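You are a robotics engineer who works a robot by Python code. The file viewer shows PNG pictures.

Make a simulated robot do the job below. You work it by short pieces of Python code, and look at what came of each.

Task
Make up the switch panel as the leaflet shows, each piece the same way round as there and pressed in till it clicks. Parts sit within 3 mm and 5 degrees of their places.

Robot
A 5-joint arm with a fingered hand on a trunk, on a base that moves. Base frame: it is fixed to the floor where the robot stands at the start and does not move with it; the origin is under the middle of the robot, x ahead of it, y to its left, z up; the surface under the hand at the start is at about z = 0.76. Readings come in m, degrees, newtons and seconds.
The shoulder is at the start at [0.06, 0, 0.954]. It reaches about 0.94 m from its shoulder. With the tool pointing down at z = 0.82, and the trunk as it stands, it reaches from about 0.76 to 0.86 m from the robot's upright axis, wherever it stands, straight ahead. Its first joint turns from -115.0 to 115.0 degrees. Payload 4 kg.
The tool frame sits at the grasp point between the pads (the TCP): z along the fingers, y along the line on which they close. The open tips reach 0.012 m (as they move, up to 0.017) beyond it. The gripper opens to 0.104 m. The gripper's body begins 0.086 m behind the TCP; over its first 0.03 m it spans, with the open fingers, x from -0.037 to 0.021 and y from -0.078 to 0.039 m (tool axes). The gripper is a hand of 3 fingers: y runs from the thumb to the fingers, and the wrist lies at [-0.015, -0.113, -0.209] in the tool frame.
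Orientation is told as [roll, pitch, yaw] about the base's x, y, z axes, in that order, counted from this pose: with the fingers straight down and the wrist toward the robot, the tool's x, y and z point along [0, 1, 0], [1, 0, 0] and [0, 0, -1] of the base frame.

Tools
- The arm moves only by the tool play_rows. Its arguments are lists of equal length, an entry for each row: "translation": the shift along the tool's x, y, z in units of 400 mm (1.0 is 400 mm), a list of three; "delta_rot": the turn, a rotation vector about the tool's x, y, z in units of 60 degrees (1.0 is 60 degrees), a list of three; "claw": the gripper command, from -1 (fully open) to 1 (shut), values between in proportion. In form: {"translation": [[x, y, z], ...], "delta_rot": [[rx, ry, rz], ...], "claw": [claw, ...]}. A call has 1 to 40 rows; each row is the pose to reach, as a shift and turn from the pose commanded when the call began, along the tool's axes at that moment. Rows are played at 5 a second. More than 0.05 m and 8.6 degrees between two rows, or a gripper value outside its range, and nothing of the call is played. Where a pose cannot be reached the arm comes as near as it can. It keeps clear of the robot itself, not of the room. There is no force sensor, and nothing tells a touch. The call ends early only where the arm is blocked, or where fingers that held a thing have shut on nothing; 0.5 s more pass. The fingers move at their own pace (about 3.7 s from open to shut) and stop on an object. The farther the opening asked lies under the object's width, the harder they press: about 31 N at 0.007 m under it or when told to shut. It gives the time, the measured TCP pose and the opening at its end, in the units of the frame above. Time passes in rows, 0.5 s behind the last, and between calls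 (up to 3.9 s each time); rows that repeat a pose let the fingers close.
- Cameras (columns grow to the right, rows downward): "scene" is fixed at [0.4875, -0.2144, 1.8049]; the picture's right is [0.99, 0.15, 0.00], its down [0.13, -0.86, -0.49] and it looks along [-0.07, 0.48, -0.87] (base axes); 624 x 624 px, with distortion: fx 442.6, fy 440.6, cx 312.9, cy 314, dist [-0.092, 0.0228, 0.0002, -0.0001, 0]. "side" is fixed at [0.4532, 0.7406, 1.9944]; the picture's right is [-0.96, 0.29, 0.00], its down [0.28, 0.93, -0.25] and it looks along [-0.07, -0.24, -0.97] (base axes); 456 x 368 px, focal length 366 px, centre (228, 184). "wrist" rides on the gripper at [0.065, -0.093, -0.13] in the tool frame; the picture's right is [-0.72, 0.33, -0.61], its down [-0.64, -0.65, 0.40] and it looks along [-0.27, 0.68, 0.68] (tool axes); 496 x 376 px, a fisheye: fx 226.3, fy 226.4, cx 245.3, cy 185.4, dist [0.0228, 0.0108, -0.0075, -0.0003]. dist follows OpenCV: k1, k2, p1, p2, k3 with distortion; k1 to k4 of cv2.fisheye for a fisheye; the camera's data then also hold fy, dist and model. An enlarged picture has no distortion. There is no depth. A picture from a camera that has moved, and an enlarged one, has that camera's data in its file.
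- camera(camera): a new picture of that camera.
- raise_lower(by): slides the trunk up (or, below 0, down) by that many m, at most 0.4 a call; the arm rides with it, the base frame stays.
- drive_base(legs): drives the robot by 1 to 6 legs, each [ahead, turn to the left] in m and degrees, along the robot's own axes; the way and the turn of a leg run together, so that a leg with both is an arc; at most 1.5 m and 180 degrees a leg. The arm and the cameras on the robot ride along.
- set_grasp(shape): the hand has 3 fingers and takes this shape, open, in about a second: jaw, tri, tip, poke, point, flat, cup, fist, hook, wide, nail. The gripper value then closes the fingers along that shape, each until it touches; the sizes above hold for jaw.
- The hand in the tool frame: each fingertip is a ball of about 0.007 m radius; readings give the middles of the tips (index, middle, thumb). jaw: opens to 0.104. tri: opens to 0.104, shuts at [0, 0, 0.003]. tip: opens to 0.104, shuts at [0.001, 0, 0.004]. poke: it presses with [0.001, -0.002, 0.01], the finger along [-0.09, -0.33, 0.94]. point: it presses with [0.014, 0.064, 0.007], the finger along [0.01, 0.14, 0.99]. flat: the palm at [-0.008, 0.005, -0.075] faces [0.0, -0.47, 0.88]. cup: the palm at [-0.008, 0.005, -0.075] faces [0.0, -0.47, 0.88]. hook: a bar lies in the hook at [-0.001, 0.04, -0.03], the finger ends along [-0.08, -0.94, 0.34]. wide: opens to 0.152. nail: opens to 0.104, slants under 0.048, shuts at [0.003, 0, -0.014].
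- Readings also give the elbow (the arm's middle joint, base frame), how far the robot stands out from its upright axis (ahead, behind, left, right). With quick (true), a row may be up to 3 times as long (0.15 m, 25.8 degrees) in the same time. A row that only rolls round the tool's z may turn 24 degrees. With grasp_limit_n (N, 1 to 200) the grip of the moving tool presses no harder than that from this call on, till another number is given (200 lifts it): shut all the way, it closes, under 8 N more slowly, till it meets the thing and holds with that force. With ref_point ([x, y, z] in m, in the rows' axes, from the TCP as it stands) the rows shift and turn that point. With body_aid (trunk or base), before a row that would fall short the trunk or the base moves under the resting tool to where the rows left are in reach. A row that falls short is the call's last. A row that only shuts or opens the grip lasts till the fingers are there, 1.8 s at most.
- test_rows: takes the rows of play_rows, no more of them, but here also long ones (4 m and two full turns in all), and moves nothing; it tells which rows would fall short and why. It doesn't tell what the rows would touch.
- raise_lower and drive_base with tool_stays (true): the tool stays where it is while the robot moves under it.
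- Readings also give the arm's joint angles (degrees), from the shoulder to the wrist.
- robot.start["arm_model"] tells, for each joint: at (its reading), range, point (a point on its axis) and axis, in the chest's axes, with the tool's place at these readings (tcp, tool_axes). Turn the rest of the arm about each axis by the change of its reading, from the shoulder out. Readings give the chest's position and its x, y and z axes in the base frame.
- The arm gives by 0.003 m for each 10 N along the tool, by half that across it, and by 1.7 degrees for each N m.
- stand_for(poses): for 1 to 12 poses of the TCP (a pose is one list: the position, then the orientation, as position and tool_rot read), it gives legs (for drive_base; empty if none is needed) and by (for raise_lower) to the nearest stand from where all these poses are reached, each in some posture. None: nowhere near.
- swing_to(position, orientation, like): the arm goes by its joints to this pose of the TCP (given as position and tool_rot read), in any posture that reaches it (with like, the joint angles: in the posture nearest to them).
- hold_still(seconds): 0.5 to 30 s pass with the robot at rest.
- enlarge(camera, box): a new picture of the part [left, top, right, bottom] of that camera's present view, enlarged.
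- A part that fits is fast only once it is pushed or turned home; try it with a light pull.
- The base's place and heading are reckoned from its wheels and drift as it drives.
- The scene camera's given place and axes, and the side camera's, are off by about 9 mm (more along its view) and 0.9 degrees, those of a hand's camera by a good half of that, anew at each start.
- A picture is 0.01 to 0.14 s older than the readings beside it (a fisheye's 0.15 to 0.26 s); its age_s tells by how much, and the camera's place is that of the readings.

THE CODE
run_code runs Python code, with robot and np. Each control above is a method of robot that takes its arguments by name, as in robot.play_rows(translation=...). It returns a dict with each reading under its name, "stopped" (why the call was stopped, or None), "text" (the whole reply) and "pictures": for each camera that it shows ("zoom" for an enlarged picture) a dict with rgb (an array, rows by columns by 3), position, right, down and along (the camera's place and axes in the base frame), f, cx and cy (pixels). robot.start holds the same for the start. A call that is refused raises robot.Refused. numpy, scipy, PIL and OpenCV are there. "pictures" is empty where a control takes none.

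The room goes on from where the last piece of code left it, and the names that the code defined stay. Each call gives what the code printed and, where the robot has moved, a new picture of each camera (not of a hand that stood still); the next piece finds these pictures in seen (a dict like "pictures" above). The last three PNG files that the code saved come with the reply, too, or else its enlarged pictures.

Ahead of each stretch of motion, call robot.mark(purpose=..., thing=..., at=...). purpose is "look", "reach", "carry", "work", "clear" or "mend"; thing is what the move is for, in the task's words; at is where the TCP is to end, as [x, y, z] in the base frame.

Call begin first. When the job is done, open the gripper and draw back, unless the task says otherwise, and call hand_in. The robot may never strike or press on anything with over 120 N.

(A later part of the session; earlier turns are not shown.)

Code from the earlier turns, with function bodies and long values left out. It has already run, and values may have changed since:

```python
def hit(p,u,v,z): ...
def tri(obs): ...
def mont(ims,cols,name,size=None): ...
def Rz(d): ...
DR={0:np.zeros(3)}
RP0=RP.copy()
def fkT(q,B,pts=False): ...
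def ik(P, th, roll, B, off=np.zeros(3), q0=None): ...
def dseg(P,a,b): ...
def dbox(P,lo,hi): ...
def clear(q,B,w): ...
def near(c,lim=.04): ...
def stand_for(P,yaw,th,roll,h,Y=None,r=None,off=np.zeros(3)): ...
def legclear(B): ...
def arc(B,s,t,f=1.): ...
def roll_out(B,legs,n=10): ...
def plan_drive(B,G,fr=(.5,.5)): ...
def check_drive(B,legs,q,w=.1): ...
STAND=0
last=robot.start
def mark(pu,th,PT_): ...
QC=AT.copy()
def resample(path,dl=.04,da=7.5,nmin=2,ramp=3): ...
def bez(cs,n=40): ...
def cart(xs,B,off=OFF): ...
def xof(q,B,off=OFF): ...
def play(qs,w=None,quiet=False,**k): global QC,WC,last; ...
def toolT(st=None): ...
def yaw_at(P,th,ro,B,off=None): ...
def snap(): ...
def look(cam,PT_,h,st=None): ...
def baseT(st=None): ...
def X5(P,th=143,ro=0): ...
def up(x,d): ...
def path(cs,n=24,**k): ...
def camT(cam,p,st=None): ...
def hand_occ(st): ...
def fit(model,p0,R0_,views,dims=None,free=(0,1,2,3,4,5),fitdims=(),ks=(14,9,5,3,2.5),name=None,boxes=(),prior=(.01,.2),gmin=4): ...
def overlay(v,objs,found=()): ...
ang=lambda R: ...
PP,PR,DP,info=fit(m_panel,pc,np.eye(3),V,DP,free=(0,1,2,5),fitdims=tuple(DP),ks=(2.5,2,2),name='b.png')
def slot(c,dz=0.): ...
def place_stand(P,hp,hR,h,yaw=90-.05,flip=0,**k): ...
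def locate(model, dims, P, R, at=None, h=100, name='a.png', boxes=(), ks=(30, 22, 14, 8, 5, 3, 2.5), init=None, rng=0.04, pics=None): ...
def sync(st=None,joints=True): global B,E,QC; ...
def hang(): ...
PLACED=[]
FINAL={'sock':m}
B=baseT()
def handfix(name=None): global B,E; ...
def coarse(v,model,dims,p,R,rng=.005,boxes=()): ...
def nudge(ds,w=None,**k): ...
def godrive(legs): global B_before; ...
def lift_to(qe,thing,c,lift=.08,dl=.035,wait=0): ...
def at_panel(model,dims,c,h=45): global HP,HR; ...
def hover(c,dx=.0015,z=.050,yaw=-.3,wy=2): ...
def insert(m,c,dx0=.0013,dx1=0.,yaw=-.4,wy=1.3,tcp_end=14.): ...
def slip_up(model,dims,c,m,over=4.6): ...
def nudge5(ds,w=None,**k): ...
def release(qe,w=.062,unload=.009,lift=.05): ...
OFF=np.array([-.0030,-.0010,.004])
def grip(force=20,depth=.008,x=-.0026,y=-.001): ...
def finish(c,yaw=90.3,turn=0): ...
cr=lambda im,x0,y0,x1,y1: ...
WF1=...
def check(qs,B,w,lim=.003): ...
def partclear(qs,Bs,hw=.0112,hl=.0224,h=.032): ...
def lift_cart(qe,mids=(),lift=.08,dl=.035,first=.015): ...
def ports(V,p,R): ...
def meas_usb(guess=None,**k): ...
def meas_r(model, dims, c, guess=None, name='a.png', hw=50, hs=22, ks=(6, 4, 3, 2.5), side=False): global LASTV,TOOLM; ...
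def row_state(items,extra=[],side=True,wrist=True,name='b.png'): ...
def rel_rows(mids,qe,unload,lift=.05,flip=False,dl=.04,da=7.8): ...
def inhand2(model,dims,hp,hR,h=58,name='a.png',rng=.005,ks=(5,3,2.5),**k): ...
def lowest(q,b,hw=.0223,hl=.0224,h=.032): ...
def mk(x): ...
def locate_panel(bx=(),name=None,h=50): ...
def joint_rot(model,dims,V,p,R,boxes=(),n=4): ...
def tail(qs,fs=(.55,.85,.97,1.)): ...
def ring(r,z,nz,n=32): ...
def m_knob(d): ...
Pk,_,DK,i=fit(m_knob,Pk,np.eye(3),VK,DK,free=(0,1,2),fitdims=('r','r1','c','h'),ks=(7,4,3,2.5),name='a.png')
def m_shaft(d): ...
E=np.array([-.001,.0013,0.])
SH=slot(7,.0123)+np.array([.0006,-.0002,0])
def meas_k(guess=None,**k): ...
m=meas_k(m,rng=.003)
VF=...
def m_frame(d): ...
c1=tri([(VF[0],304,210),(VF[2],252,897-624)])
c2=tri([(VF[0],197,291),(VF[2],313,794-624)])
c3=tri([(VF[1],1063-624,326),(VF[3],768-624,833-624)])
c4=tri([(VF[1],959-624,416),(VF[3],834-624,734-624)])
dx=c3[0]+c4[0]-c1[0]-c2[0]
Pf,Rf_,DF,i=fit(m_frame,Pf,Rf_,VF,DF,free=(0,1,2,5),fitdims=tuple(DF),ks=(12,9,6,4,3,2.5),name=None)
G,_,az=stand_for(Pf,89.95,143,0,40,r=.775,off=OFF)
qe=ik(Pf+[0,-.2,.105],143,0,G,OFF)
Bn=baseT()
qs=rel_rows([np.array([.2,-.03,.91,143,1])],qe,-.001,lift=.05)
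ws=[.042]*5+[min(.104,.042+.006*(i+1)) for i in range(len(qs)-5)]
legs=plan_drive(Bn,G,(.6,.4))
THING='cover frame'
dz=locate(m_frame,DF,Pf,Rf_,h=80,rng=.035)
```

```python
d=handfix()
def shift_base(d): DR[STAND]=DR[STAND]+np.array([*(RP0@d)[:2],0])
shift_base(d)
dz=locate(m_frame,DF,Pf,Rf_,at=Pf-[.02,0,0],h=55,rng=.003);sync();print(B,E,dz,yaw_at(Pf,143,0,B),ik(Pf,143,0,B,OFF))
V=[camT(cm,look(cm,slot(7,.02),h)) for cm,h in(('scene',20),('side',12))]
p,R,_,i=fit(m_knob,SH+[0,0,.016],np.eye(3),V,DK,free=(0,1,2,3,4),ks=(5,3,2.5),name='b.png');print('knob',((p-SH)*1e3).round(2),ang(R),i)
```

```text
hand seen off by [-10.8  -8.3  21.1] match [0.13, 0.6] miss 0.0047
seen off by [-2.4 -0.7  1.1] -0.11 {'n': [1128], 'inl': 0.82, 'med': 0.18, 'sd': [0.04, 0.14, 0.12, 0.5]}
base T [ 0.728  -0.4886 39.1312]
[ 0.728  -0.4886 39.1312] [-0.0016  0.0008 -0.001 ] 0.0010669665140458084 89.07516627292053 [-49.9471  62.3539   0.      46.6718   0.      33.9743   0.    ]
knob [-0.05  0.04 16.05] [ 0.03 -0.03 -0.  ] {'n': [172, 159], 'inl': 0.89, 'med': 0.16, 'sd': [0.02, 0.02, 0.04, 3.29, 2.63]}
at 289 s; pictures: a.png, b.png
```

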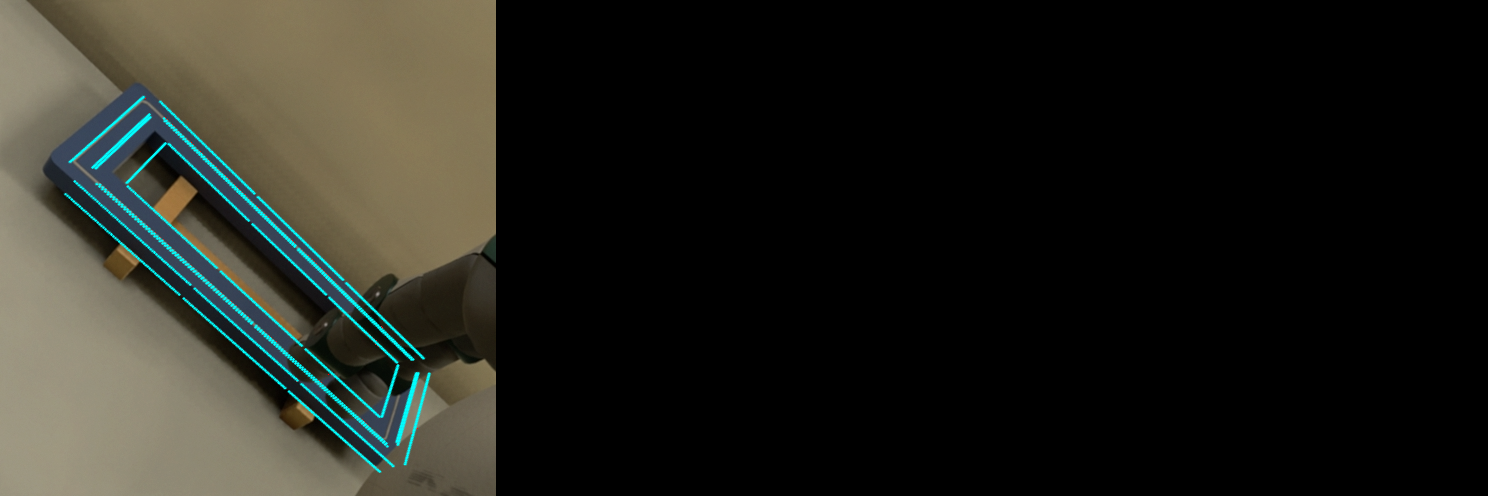

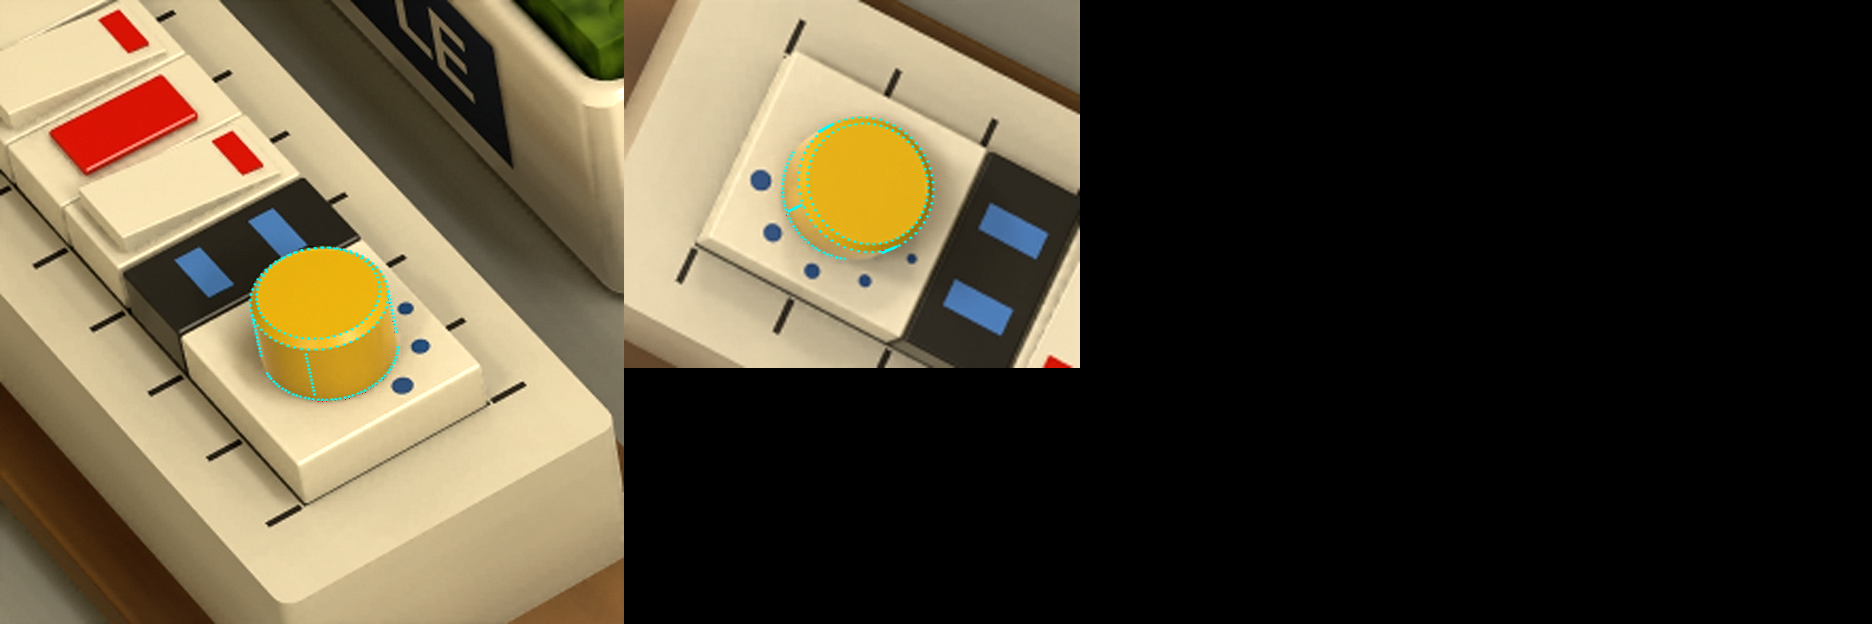

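```python
shift_base(np.array([.0105,0,0]))
dz=locate(m_frame,DF,Pf,Rf_,at=Pf-[.02,0,0],h=55,rng=.002);sync();print(B,E,dz,yaw_at(Pf,143,0,B),ik(Pf,143,0,B,OFF))
g=X5(Pf+[0,-.005,.022],143,0);x0=xof(QC,B,OFF);qs=tail(path([up(g,.06)-[0,.03,0,0,0],up(g,.035),g],dl=.035,ramp=4));check(qs,B,.104);print(np.array([fkT(q,B)[0] for q in qs]).round(3))
```

```text
seen off by [2.2 0.5 0.7] -0.02 {'n': [1319], 'inl': 0.85, 'med': 0.21, 'sd': [0.03, 0.11, 0.1, 0.47]}
base T [ 0.7366 -0.4891 39.1527]
[ 0.7366 -0.4891 39.1527] [-0.0016  0.0008 -0.001 ] 0.0006621076709161233 89.7078403430759 [-50.5582  62.5082   0.      46.3763   0.      34.1155   0.    ]
13 rows; clearance {'wall': 0.023} joint margin [ 62.  38.  45.  79. 172.]
[[0.777 0.134 0.894]
 [0.777 0.15  0.892]
 [0.776 0.174 0.888]
 [0.776 0.206 0.882]
 [0.775 0.237 0.875]
 [0.774 0.269 0.865]
 [0.774 0.298 0.852]
 [0.774 0.316 0.835]
 [0.774 0.322 0.82 ]
 [0.774 0.322 0.816]
 [0.774 0.322 0.813]
 [0.774 0.322 0.812]
 [0.774 0.322 0.812]]
at 289 s; pictures: a.png
```

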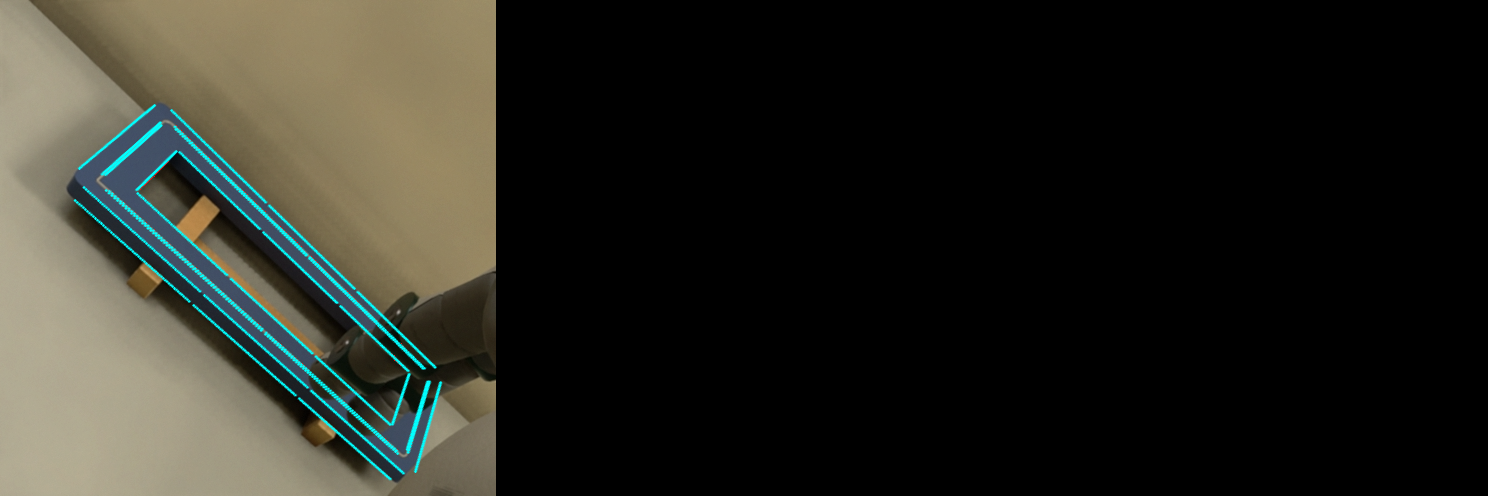

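```python
play(qs,quiet=True)
def frame_views(p,R,cams=('wrist',),xs=(-.075,0,.075),hw=60):
    st=snap();oc=hand_occ(st);return [dict(camT(cm,look(cm,p+R@[x,0,0],dict(wrist=hw,scene=28,side=20)[cm],st),st),occ=oc) for cm in cams for x in (xs if cm=='wrist' else(-.065,.065))]
def frame_inhand(hp,hR,name='a.png',ks=(10,7,5,3,2.5),**k):
    p_,R_=toolT();V=frame_views(p_+R_@hp,R_@hR)
    p,R,_,i=fit(m_frame,coarse(V[0],m_frame,DF,p_+R_@hp,R_@hR,.004),R_@hR,V,DF,ks=ks,name=name,**k);print('in hand',(R_.T@(p-p_)*1e3).round(1),'rot',ang(R),i);return R_.T@(p-p_),R_.T@R
p_,R_=toolT();hp_r=R_.T@(Pf-p_);print((hp_r*1e3).round(1),last['fingertips']);HP,HR=frame_inhand(hp_r,R_.T@Rf_,ks=(5,3,2.5));print(hang())
mont([look('scene',Pf+[0,.04,.02],40)['rgb'],look('side',Pf+[0,.04,.02],30)['rgb']],2,'b.png')
```

```text
[-2.2  5.5 26.7] [[0.0073, 0.0585, 0.0027], [-0.0108, 0.0589, 0.0047], [0.0003, -0.059, 0.0023]]
in hand [-1.   5.1 27.6] rot [ 0.23 -0.08  0.02] {'n': [834, 742, 426], 'inl': 0.97, 'med': 0.15, 'sd': [0.04, 0.03, 0.05, 0.96, 0.81, 0.37]}
[ 0.02 -0.23  0.2 ]
at 292 s; pictures: scene, wrist, side, a.png, b.png
```

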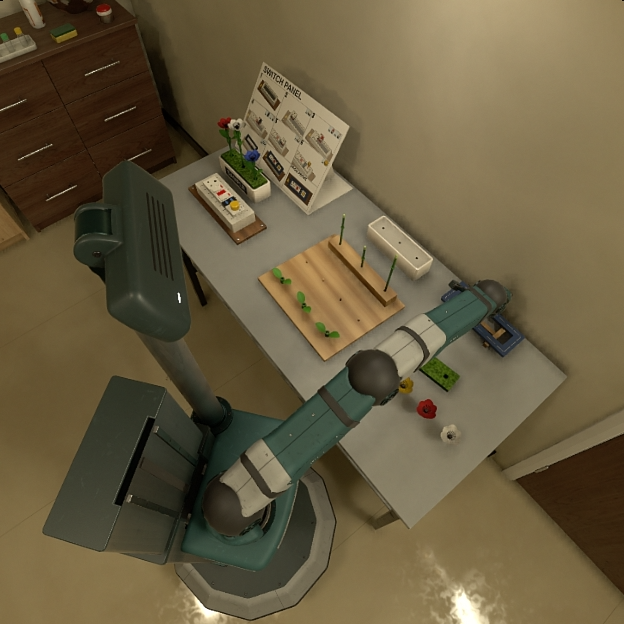

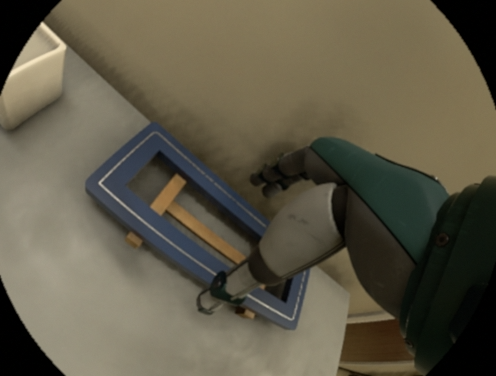

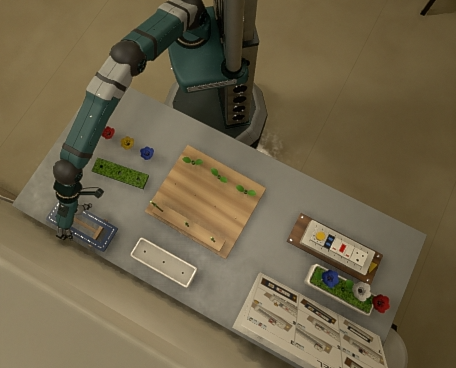

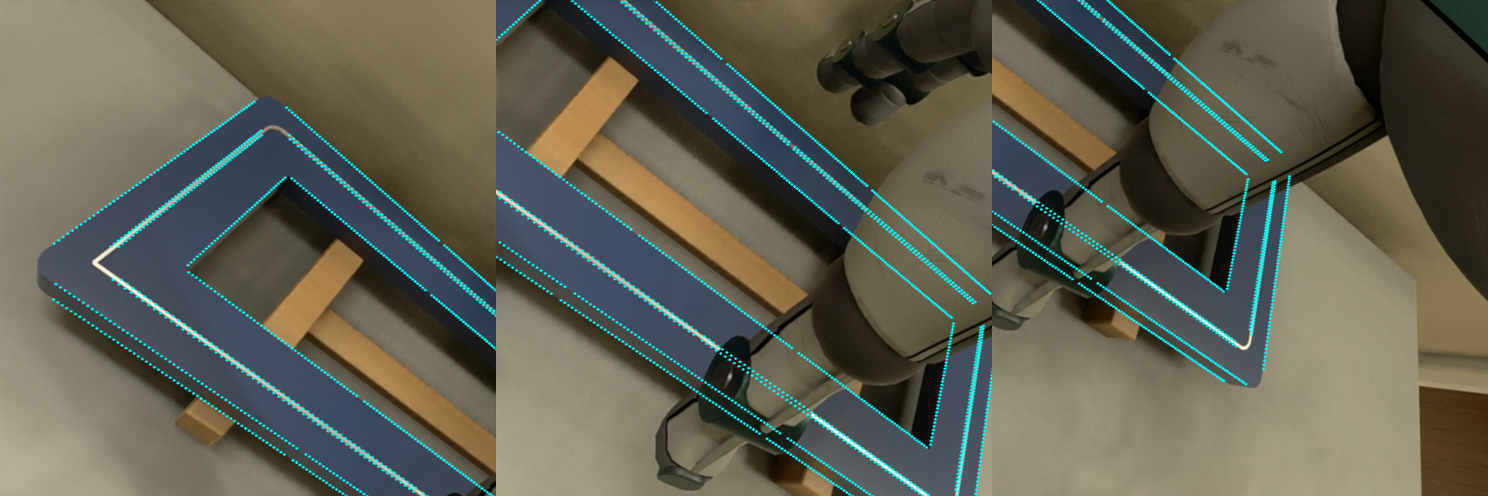

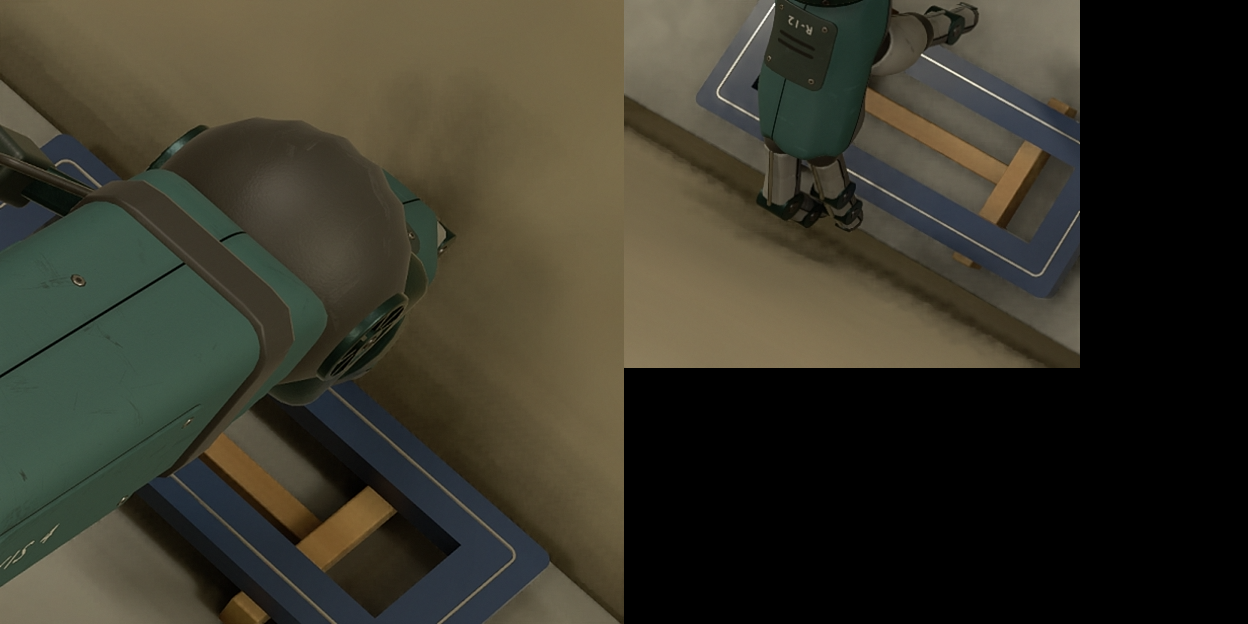

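```python
d=fkT(QC,B)[1]@np.array([.2,5.,32.2])
nudge([(d[0]*a,d[1]*a,d[2]*b) for a,b in((.4,.1),(.8,.3),(1,.55),(1,.77),(1,.91),(1,.98),(1,1))])
p_,R_=toolT();HP,HR=frame_inhand(HP-[.0002,.005,.0322],HR,ks=(5,3,2.5));print(hang())
assert abs(HP[1])<.002 and -.007<HP[2]<-.0035
play([QC],0,quiet=True,grasp_limit_n=22);print(last['gripper_width'],last['fingertips'])
HP,HR=frame_inhand(HP,HR);print(hang())
mont([look('wrist',Pf+[0,-.05,0],25)['rgb'],look('wrist',Pf+[0,.05,0],25)['rgb'],look('side',Pf+[0,0,.0],30)['rgb']],3,'b.png')
```

```text
t 293.1 w 0.0992 z 0.7796 [[0.0073, 0.0585, 0.0027], [-0.0108, 0.0589, 0.0047], [0.0003, -0.059, 0.0023]]
in hand [-1.7 -0.3 -4.2] rot [ 0.32 -0.06 -0.02] {'n': [704, 527, 471], 'inl': 0.88, 'med': 0.19, 'sd': [0.03, 0.03, 0.04, 0.82, 0.58, 0.31]}
[-0.06 -0.32  0.15]
0.0898 [[0.0055, 0.0487, 0.0045], [-0.0112, 0.0492, 0.0031], [-0.0002, -0.0507, 0.0039]]
in hand [-2.2  1.2 -5.1] rot [ 0.28 -0.03  0.32] {'n': [709, 510, 464], 'inl': 0.88, 'med': 0.2, 'sd': [0.03, 0.03, 0.04, 0.8, 0.57, 0.3]}
[-0.03 -0.28  0.49]
at 295 s; pictures: scene, wrist, side, a.png, b.png
```

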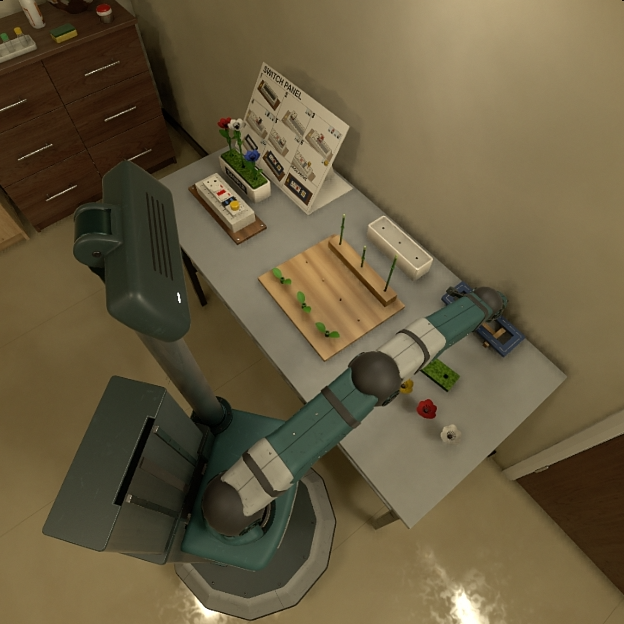

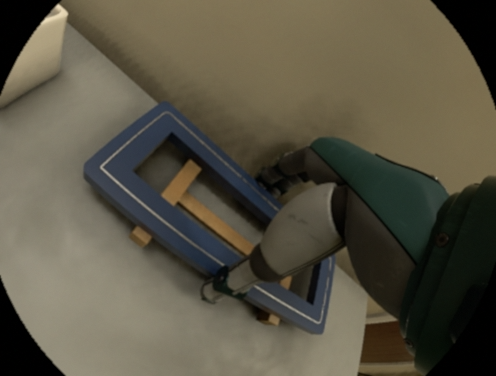

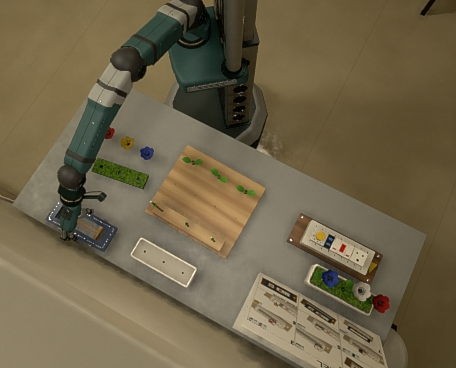

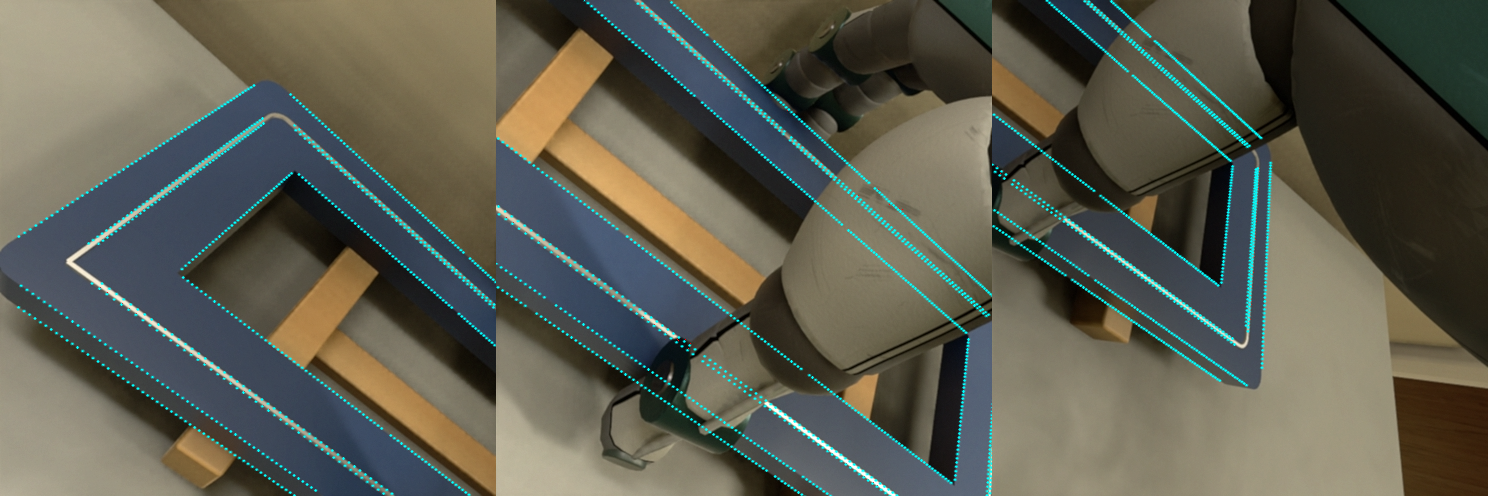

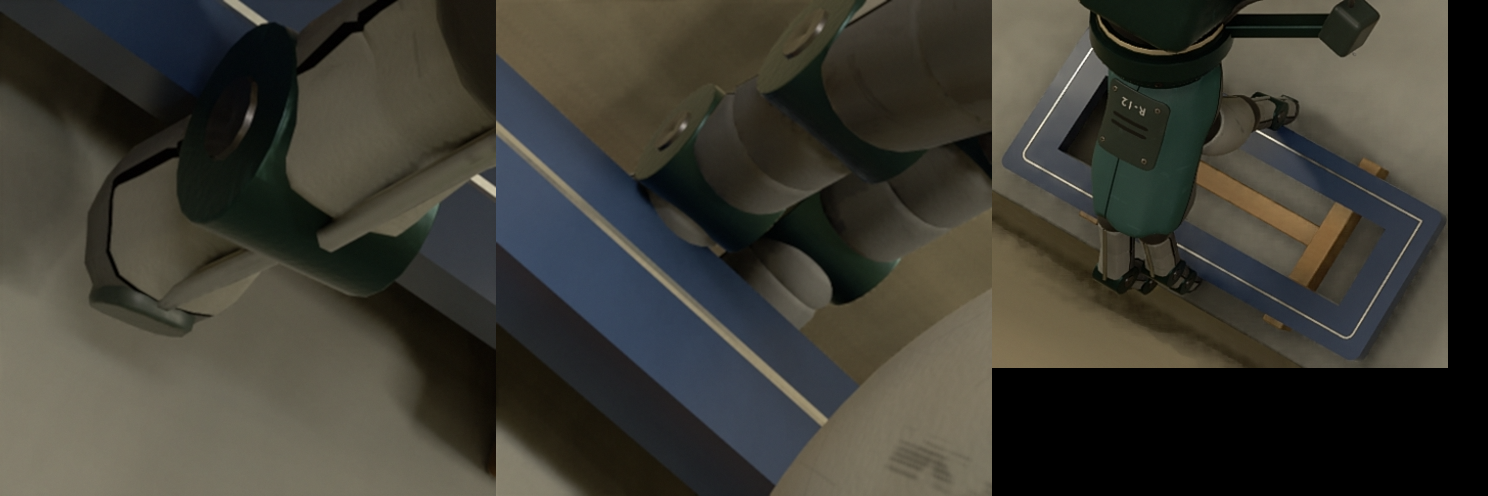

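```python
mark('carry',THING,slot(4,.006))
nudge([(0,0,d) for d in(1,3.5,7.5,12,16,18.5,19.7,20)])
HP,HR=frame_inhand(HP,HR);print(hang())
p_,R_=toolT();Pn=p_+R_@HP
mont([look('wrist',Pn+[0,-.05,0],25)['rgb'],look('wrist',Pn+[0,.05,0],25)['rgb'],look('side',Pn+[0,0,.0],18)['rgb']],3,'b.png')
```

```text
t 296.7 w 0.0891 z 0.798 [[0.0055, 0.0487, 0.0045], [-0.0112, 0.0492, 0.0031], [0.0007, -0.0511, 0.0038]]
in hand [-1.9  1.  -5.2] rot [ 0.07 -0.62 -0.15] {'n': [712, 527, 459], 'inl': 0.88, 'med': 0.19, 'sd': [0.04, 0.03, 0.04, 0.84, 0.61, 0.33]}
[-0.52 -0.07  0.03]
at 297 s; pictures: scene, wrist, side, a.png, b.png
```

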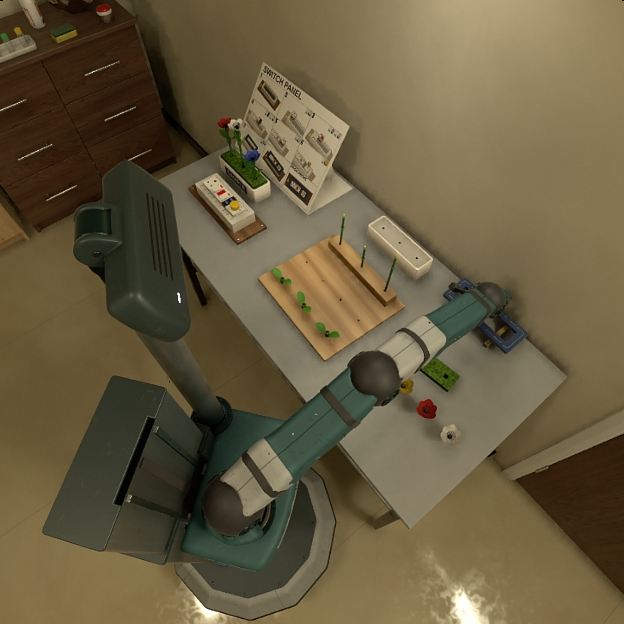

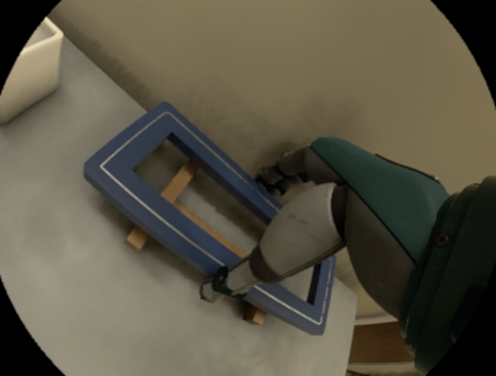

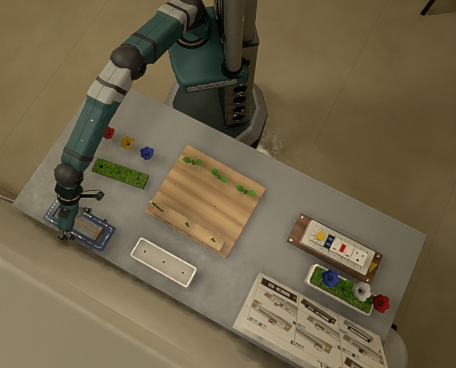

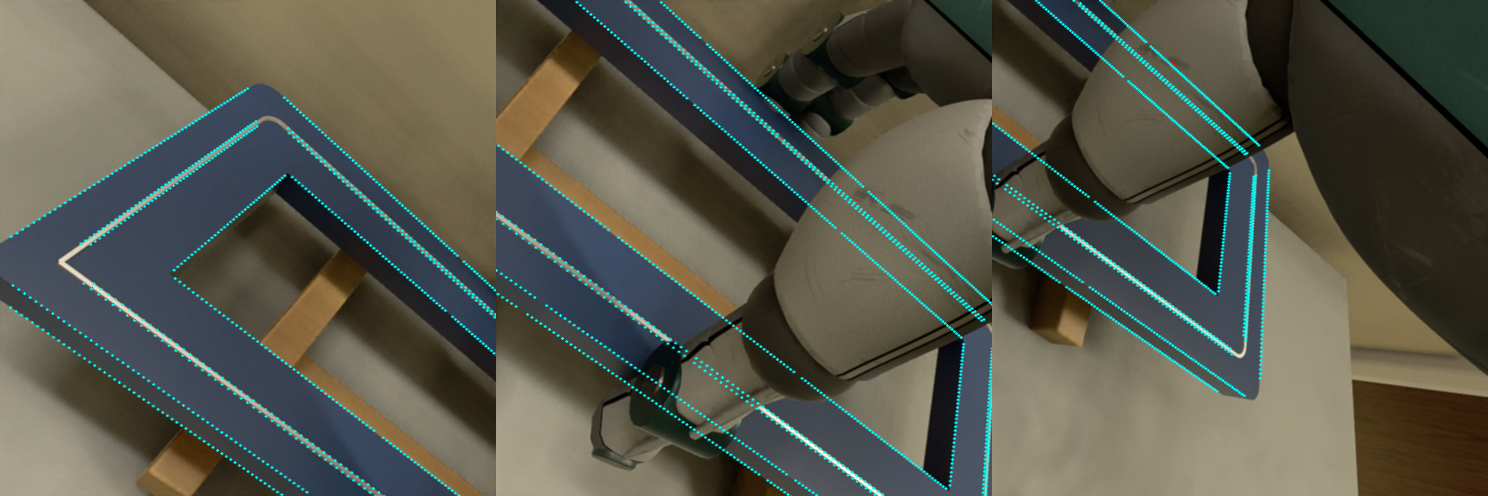

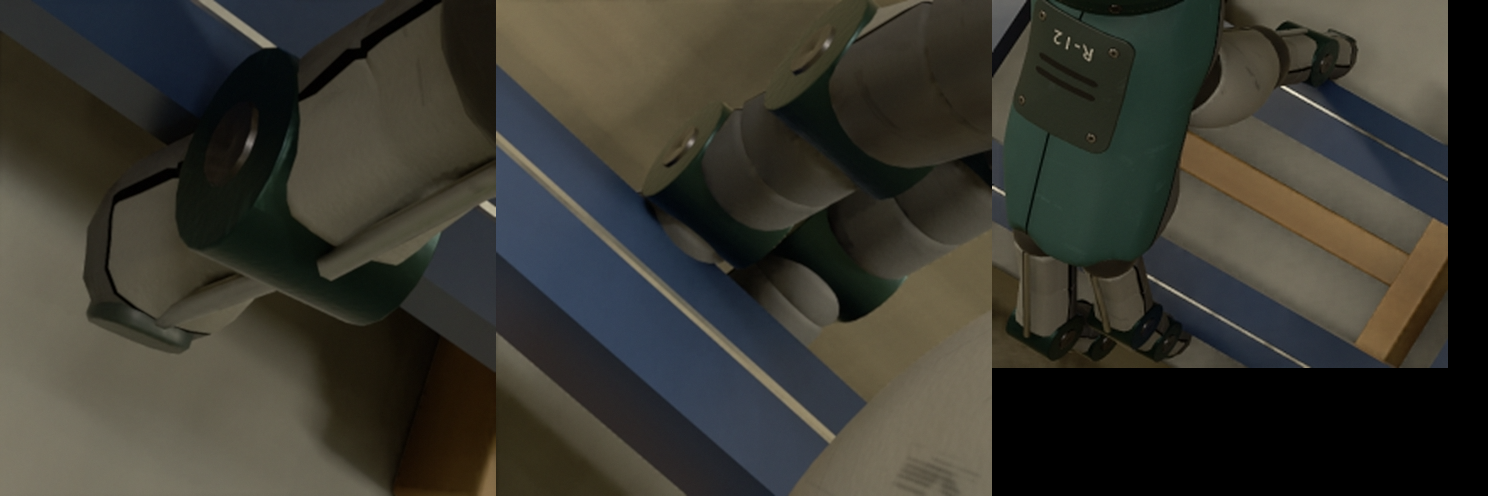

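```python
def fclear(q,b,panel=True):
    p,R=fkT(q,b);c=np.array([[x,y,-.005] for x in np.linspace(-.111,.111,16) for y in(-.041,-.02,0,.02,.041)]);P=(c@HR.T+HP)@R.T+p;o={}
    o['flowers']=np.min([np.minimum(dseg(P,[x,.114,z],[x,.114,z+.012])-.027,dbox(P,[x-.04,.095,.83],[x+.04,.135,z])) for x,z in[(.0105,.92),(-.061,.986),(-.132,.95)]],0)
    o['planter']=dbox(P,[-.163,.083,.7],[.044,.147,.83])
    o['stems']=np.min([dseg(P,[x,y,.77],[x,y,z])-.006 for x,y,z in[(.36,.173,.927),(.456,.166,.892),(.56,.167,.961)]],0)
    o['heads']=np.min([dseg(P,[x,.015,.78],[x,.015,.81])-.026 for x in(.705,.783,.865,.941)],0)
    o['pot']=dbox(P,[.345,.285,.7],[.55,.355,.82]); o['wall']=.42-P[:,1];o['board']=dbox(P,[.28,-.085,.7],[.61,.22,.815])
    if panel: o['panel']=dbox(P,[-.115,-.04,.7],[.107,.043,.838])
    return {k:v.min()-.006 for k,v in o.items()}
def fcheck(qs,bs,lim=.015):
    cs=[fclear(q,b) for q,b in zip(qs,bs)];mn={k:min(c[k] for c in cs) for k in cs[0]};print('frame',near(mn,.08));assert min(mn.values())>lim
ps=place_stand(slot(4),HP,HR,0,yaw=89.95,Y=-.54);G=ps[0];print(ps,legclear(G))
qe=ik(slot(4,.075)+[0,-.04,0],ps[3],ps[4],G,HP);x0=xof(QC,B,OFF);xe=xof(qe,B,OFF);print(qe,xe)
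qs=resample(cart(bez([x0,up(x0,.06),np.array([.775,.2,.9,143,.5]),np.array([.76,.0,.885,143,.7]),np.array([.58,.0,.88,143,.8]),xe],48),B,OFF),dl=.033,da=5,ramp=5)
check(qs,B,.09);fcheck(qs,[B]*len(qs));print(np.array([fkT(q,B)[0] for q in qs]).round(3)[::2])
play(qs,quiet=True);HP,HR=frame_inhand(HP,HR);print(hang(),last['gripper_width'])
Bn=baseT();ps=place_stand(slot(4),HP,HR,0,yaw=89.95,Y=-.54);Gs=arc(ps[0],.08,0);legs=plan_drive(Bn,Gs,(.4,.6));check_drive(Bn,legs,QC,.09);pa=roll_out(Bn,legs);fcheck([QC]*len(pa),pa)
```

```text
(array([-0.0446, -0.54  ,  0.    ]), 0.542, 90.6, np.float64(143.07), np.float64(0.84)) 0.108
[-90.6379   8.9137   0.     120.4112   0.      13.7452   0.84  ] [  0.4535  -0.0753   0.8747 143.07     0.84  ]
22 rows; clearance {'heads': 0.038, 'wall': 0.024} joint margin [ 21.  24.  23.  79. 171.]
frame {'stems': 0.042, 'heads': 0.043, 'wall': 0.045, 'board': 0.058}
[[ 0.773  0.327  0.806]
 [ 0.773  0.309  0.834]
 [ 0.768  0.258  0.861]
 [ 0.755  0.195  0.877]
 [ 0.733  0.134  0.884]
 [ 0.699  0.078  0.887]
 [ 0.653  0.032  0.887]
 [ 0.598 -0.005  0.885]
 [ 0.539 -0.033  0.882]
 [ 0.485 -0.058  0.88 ]
 [ 0.456 -0.073  0.879]]
in hand [-2.3  0.4 -5.2] rot [-0.25 -0.11 39.31] {'n': [699, 503, 481], 'inl': 0.85, 'med': 0.22, 'sd': [0.04, 0.02, 0.03, 0.89, 0.34, 0.29]}
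[-0.61  0.15  0.18] 0.0892
legs [[-0.2885, -46.26], [-0.4327, 7.09]] end [ 0.0348 -0.54   -0.0058] leg clr 0.103 Y -0.569 -0.489 tcpY max -0.039 {}
frame {'heads': 0.059, 'board': 0.058, 'panel': 0.035}
at 301 s; pictures: scene, wrist, side, a.png
```

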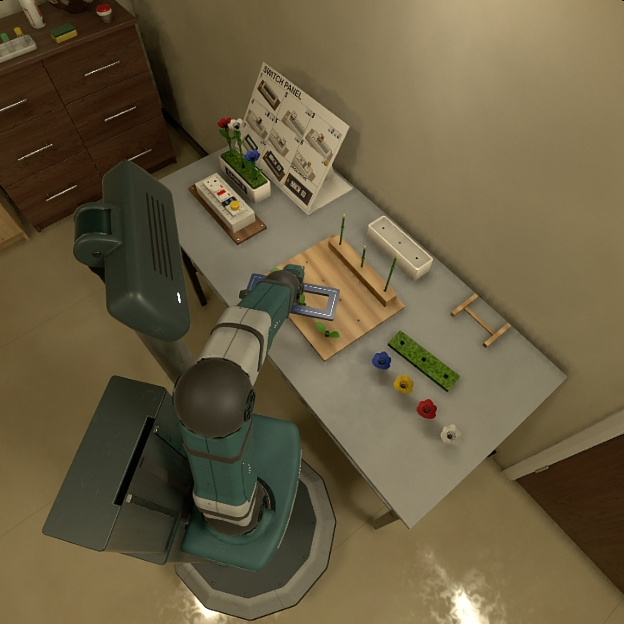

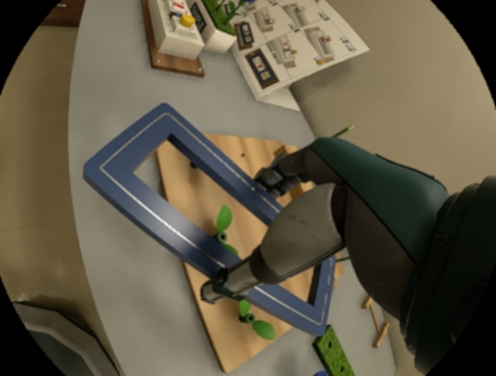

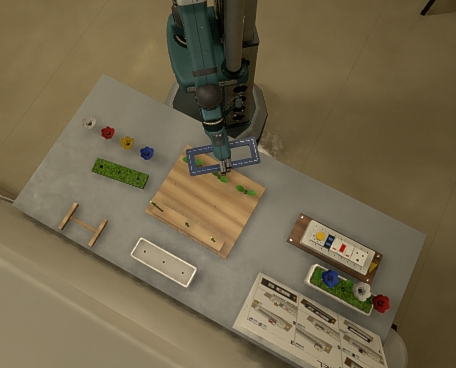

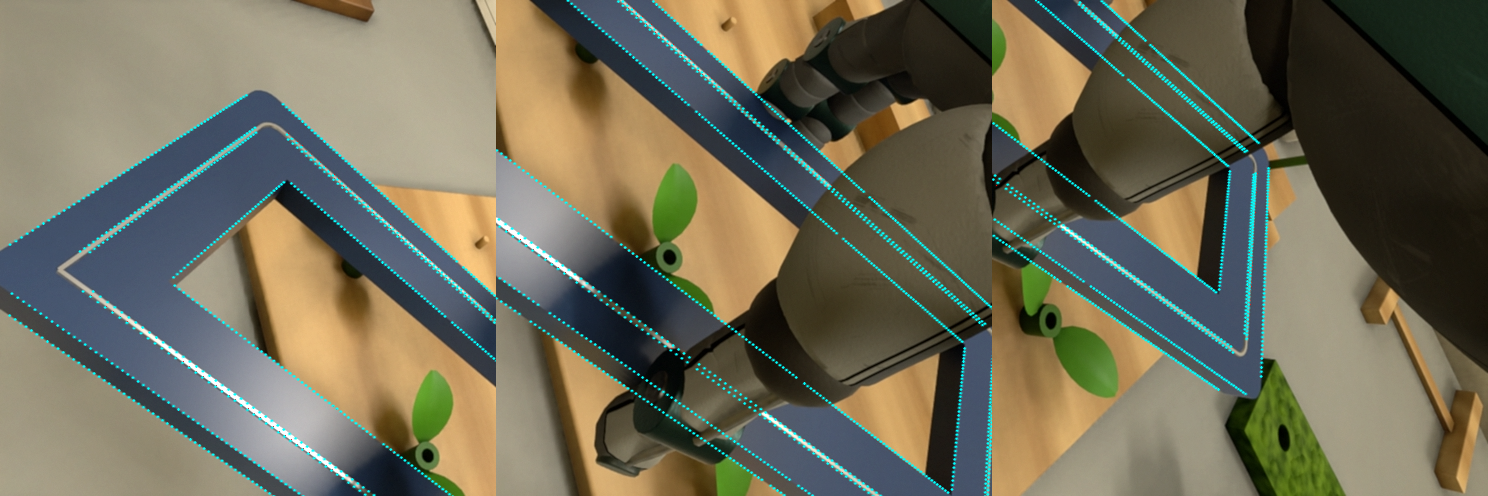

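```python
def fboxes(p,R,g=.0015):
    return [(p,R,[-.115-g,-.045-g,-.011],[.115+g,-.0232+g,.001]),(p,R,[-.115-g,.0232-g,-.011],[.115+g,.045+g,.001]),(p,R,[-.115-g,-.045,-.011],[-.0908+g,.045,.001]),(p,R,[.0908-g,-.045,-.011],[.115+g,.045,.001])]
def held(): p_,R_=toolT();return p_+R_@HP,R_@HR
PLACED.append((SH,PR,[-.013,-.013,0],[.013,.013,.016]))
godrive(legs)
HP,HR=frame_inhand(HP,HR);print(hang(),last['gripper_width'])
p0,R0_=held();V=frame_views(p0,R0_,('scene','side'))
pc=coarse(V[3],m_frame,DF,p0,R0_,.03);print('side says',((pc-p0)*1e3).round(1))
p,R,_,i=fit(m_frame,pc,R0_,V,DF,ks=(14,9,6,4,3,2.5),name='b.png');print('fixed cams',((p-p0)*1e3).round(1),ang(R),ang(R0_),i)
```

```text
{'stopped': None, 'time_s': 306.5, 'position': [0.0591, 0.685, 0.8774], 'tool_rot': [0.5, 0.2, 51.1], 'gripper_width': 0.0886, 'fingertips': [[0.0065, 0.0483, 0.0041], [-0.0113, 0.0485, 0.0044], [0.0002, -0.0514, 0.0037]], 'joint angles': [-90.7, 9.0, 0.0, 120.4, 0.0, 13.7, 0.9], 'robot x, y, heading': [-0.2846, 0.32, -39.0], 'chest position': [-0.2856, 0.3196, 0.9526]}
base T [ 0.026  -0.5526  1.3005]
in hand [-2.2 -0.1 -5.3] rot [-0.61 -0.02  1.78] {'n': [713, 513, 501], 'inl': 0.85, 'med': 0.24, 'sd': [0.04, 0.03, 0.04, 0.8, 0.6, 0.34]}
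[-0.53  0.41  0.45] 0.0886
side says [19.2 10.7 -0.1]
fixed cams [19.3 11.7  0.8] [-0.89  0.08  0.8 ] [-0.61 -0.02  1.78] {'n': [285, 1048, 512, 757], 'inl': 0.96, 'med': 0.17, 'sd': [0.02, 0.01, 0.03, 0.64, 0.27, 0.14]}
at 307 s; pictures: scene, wrist, side, a.png, b.png
```

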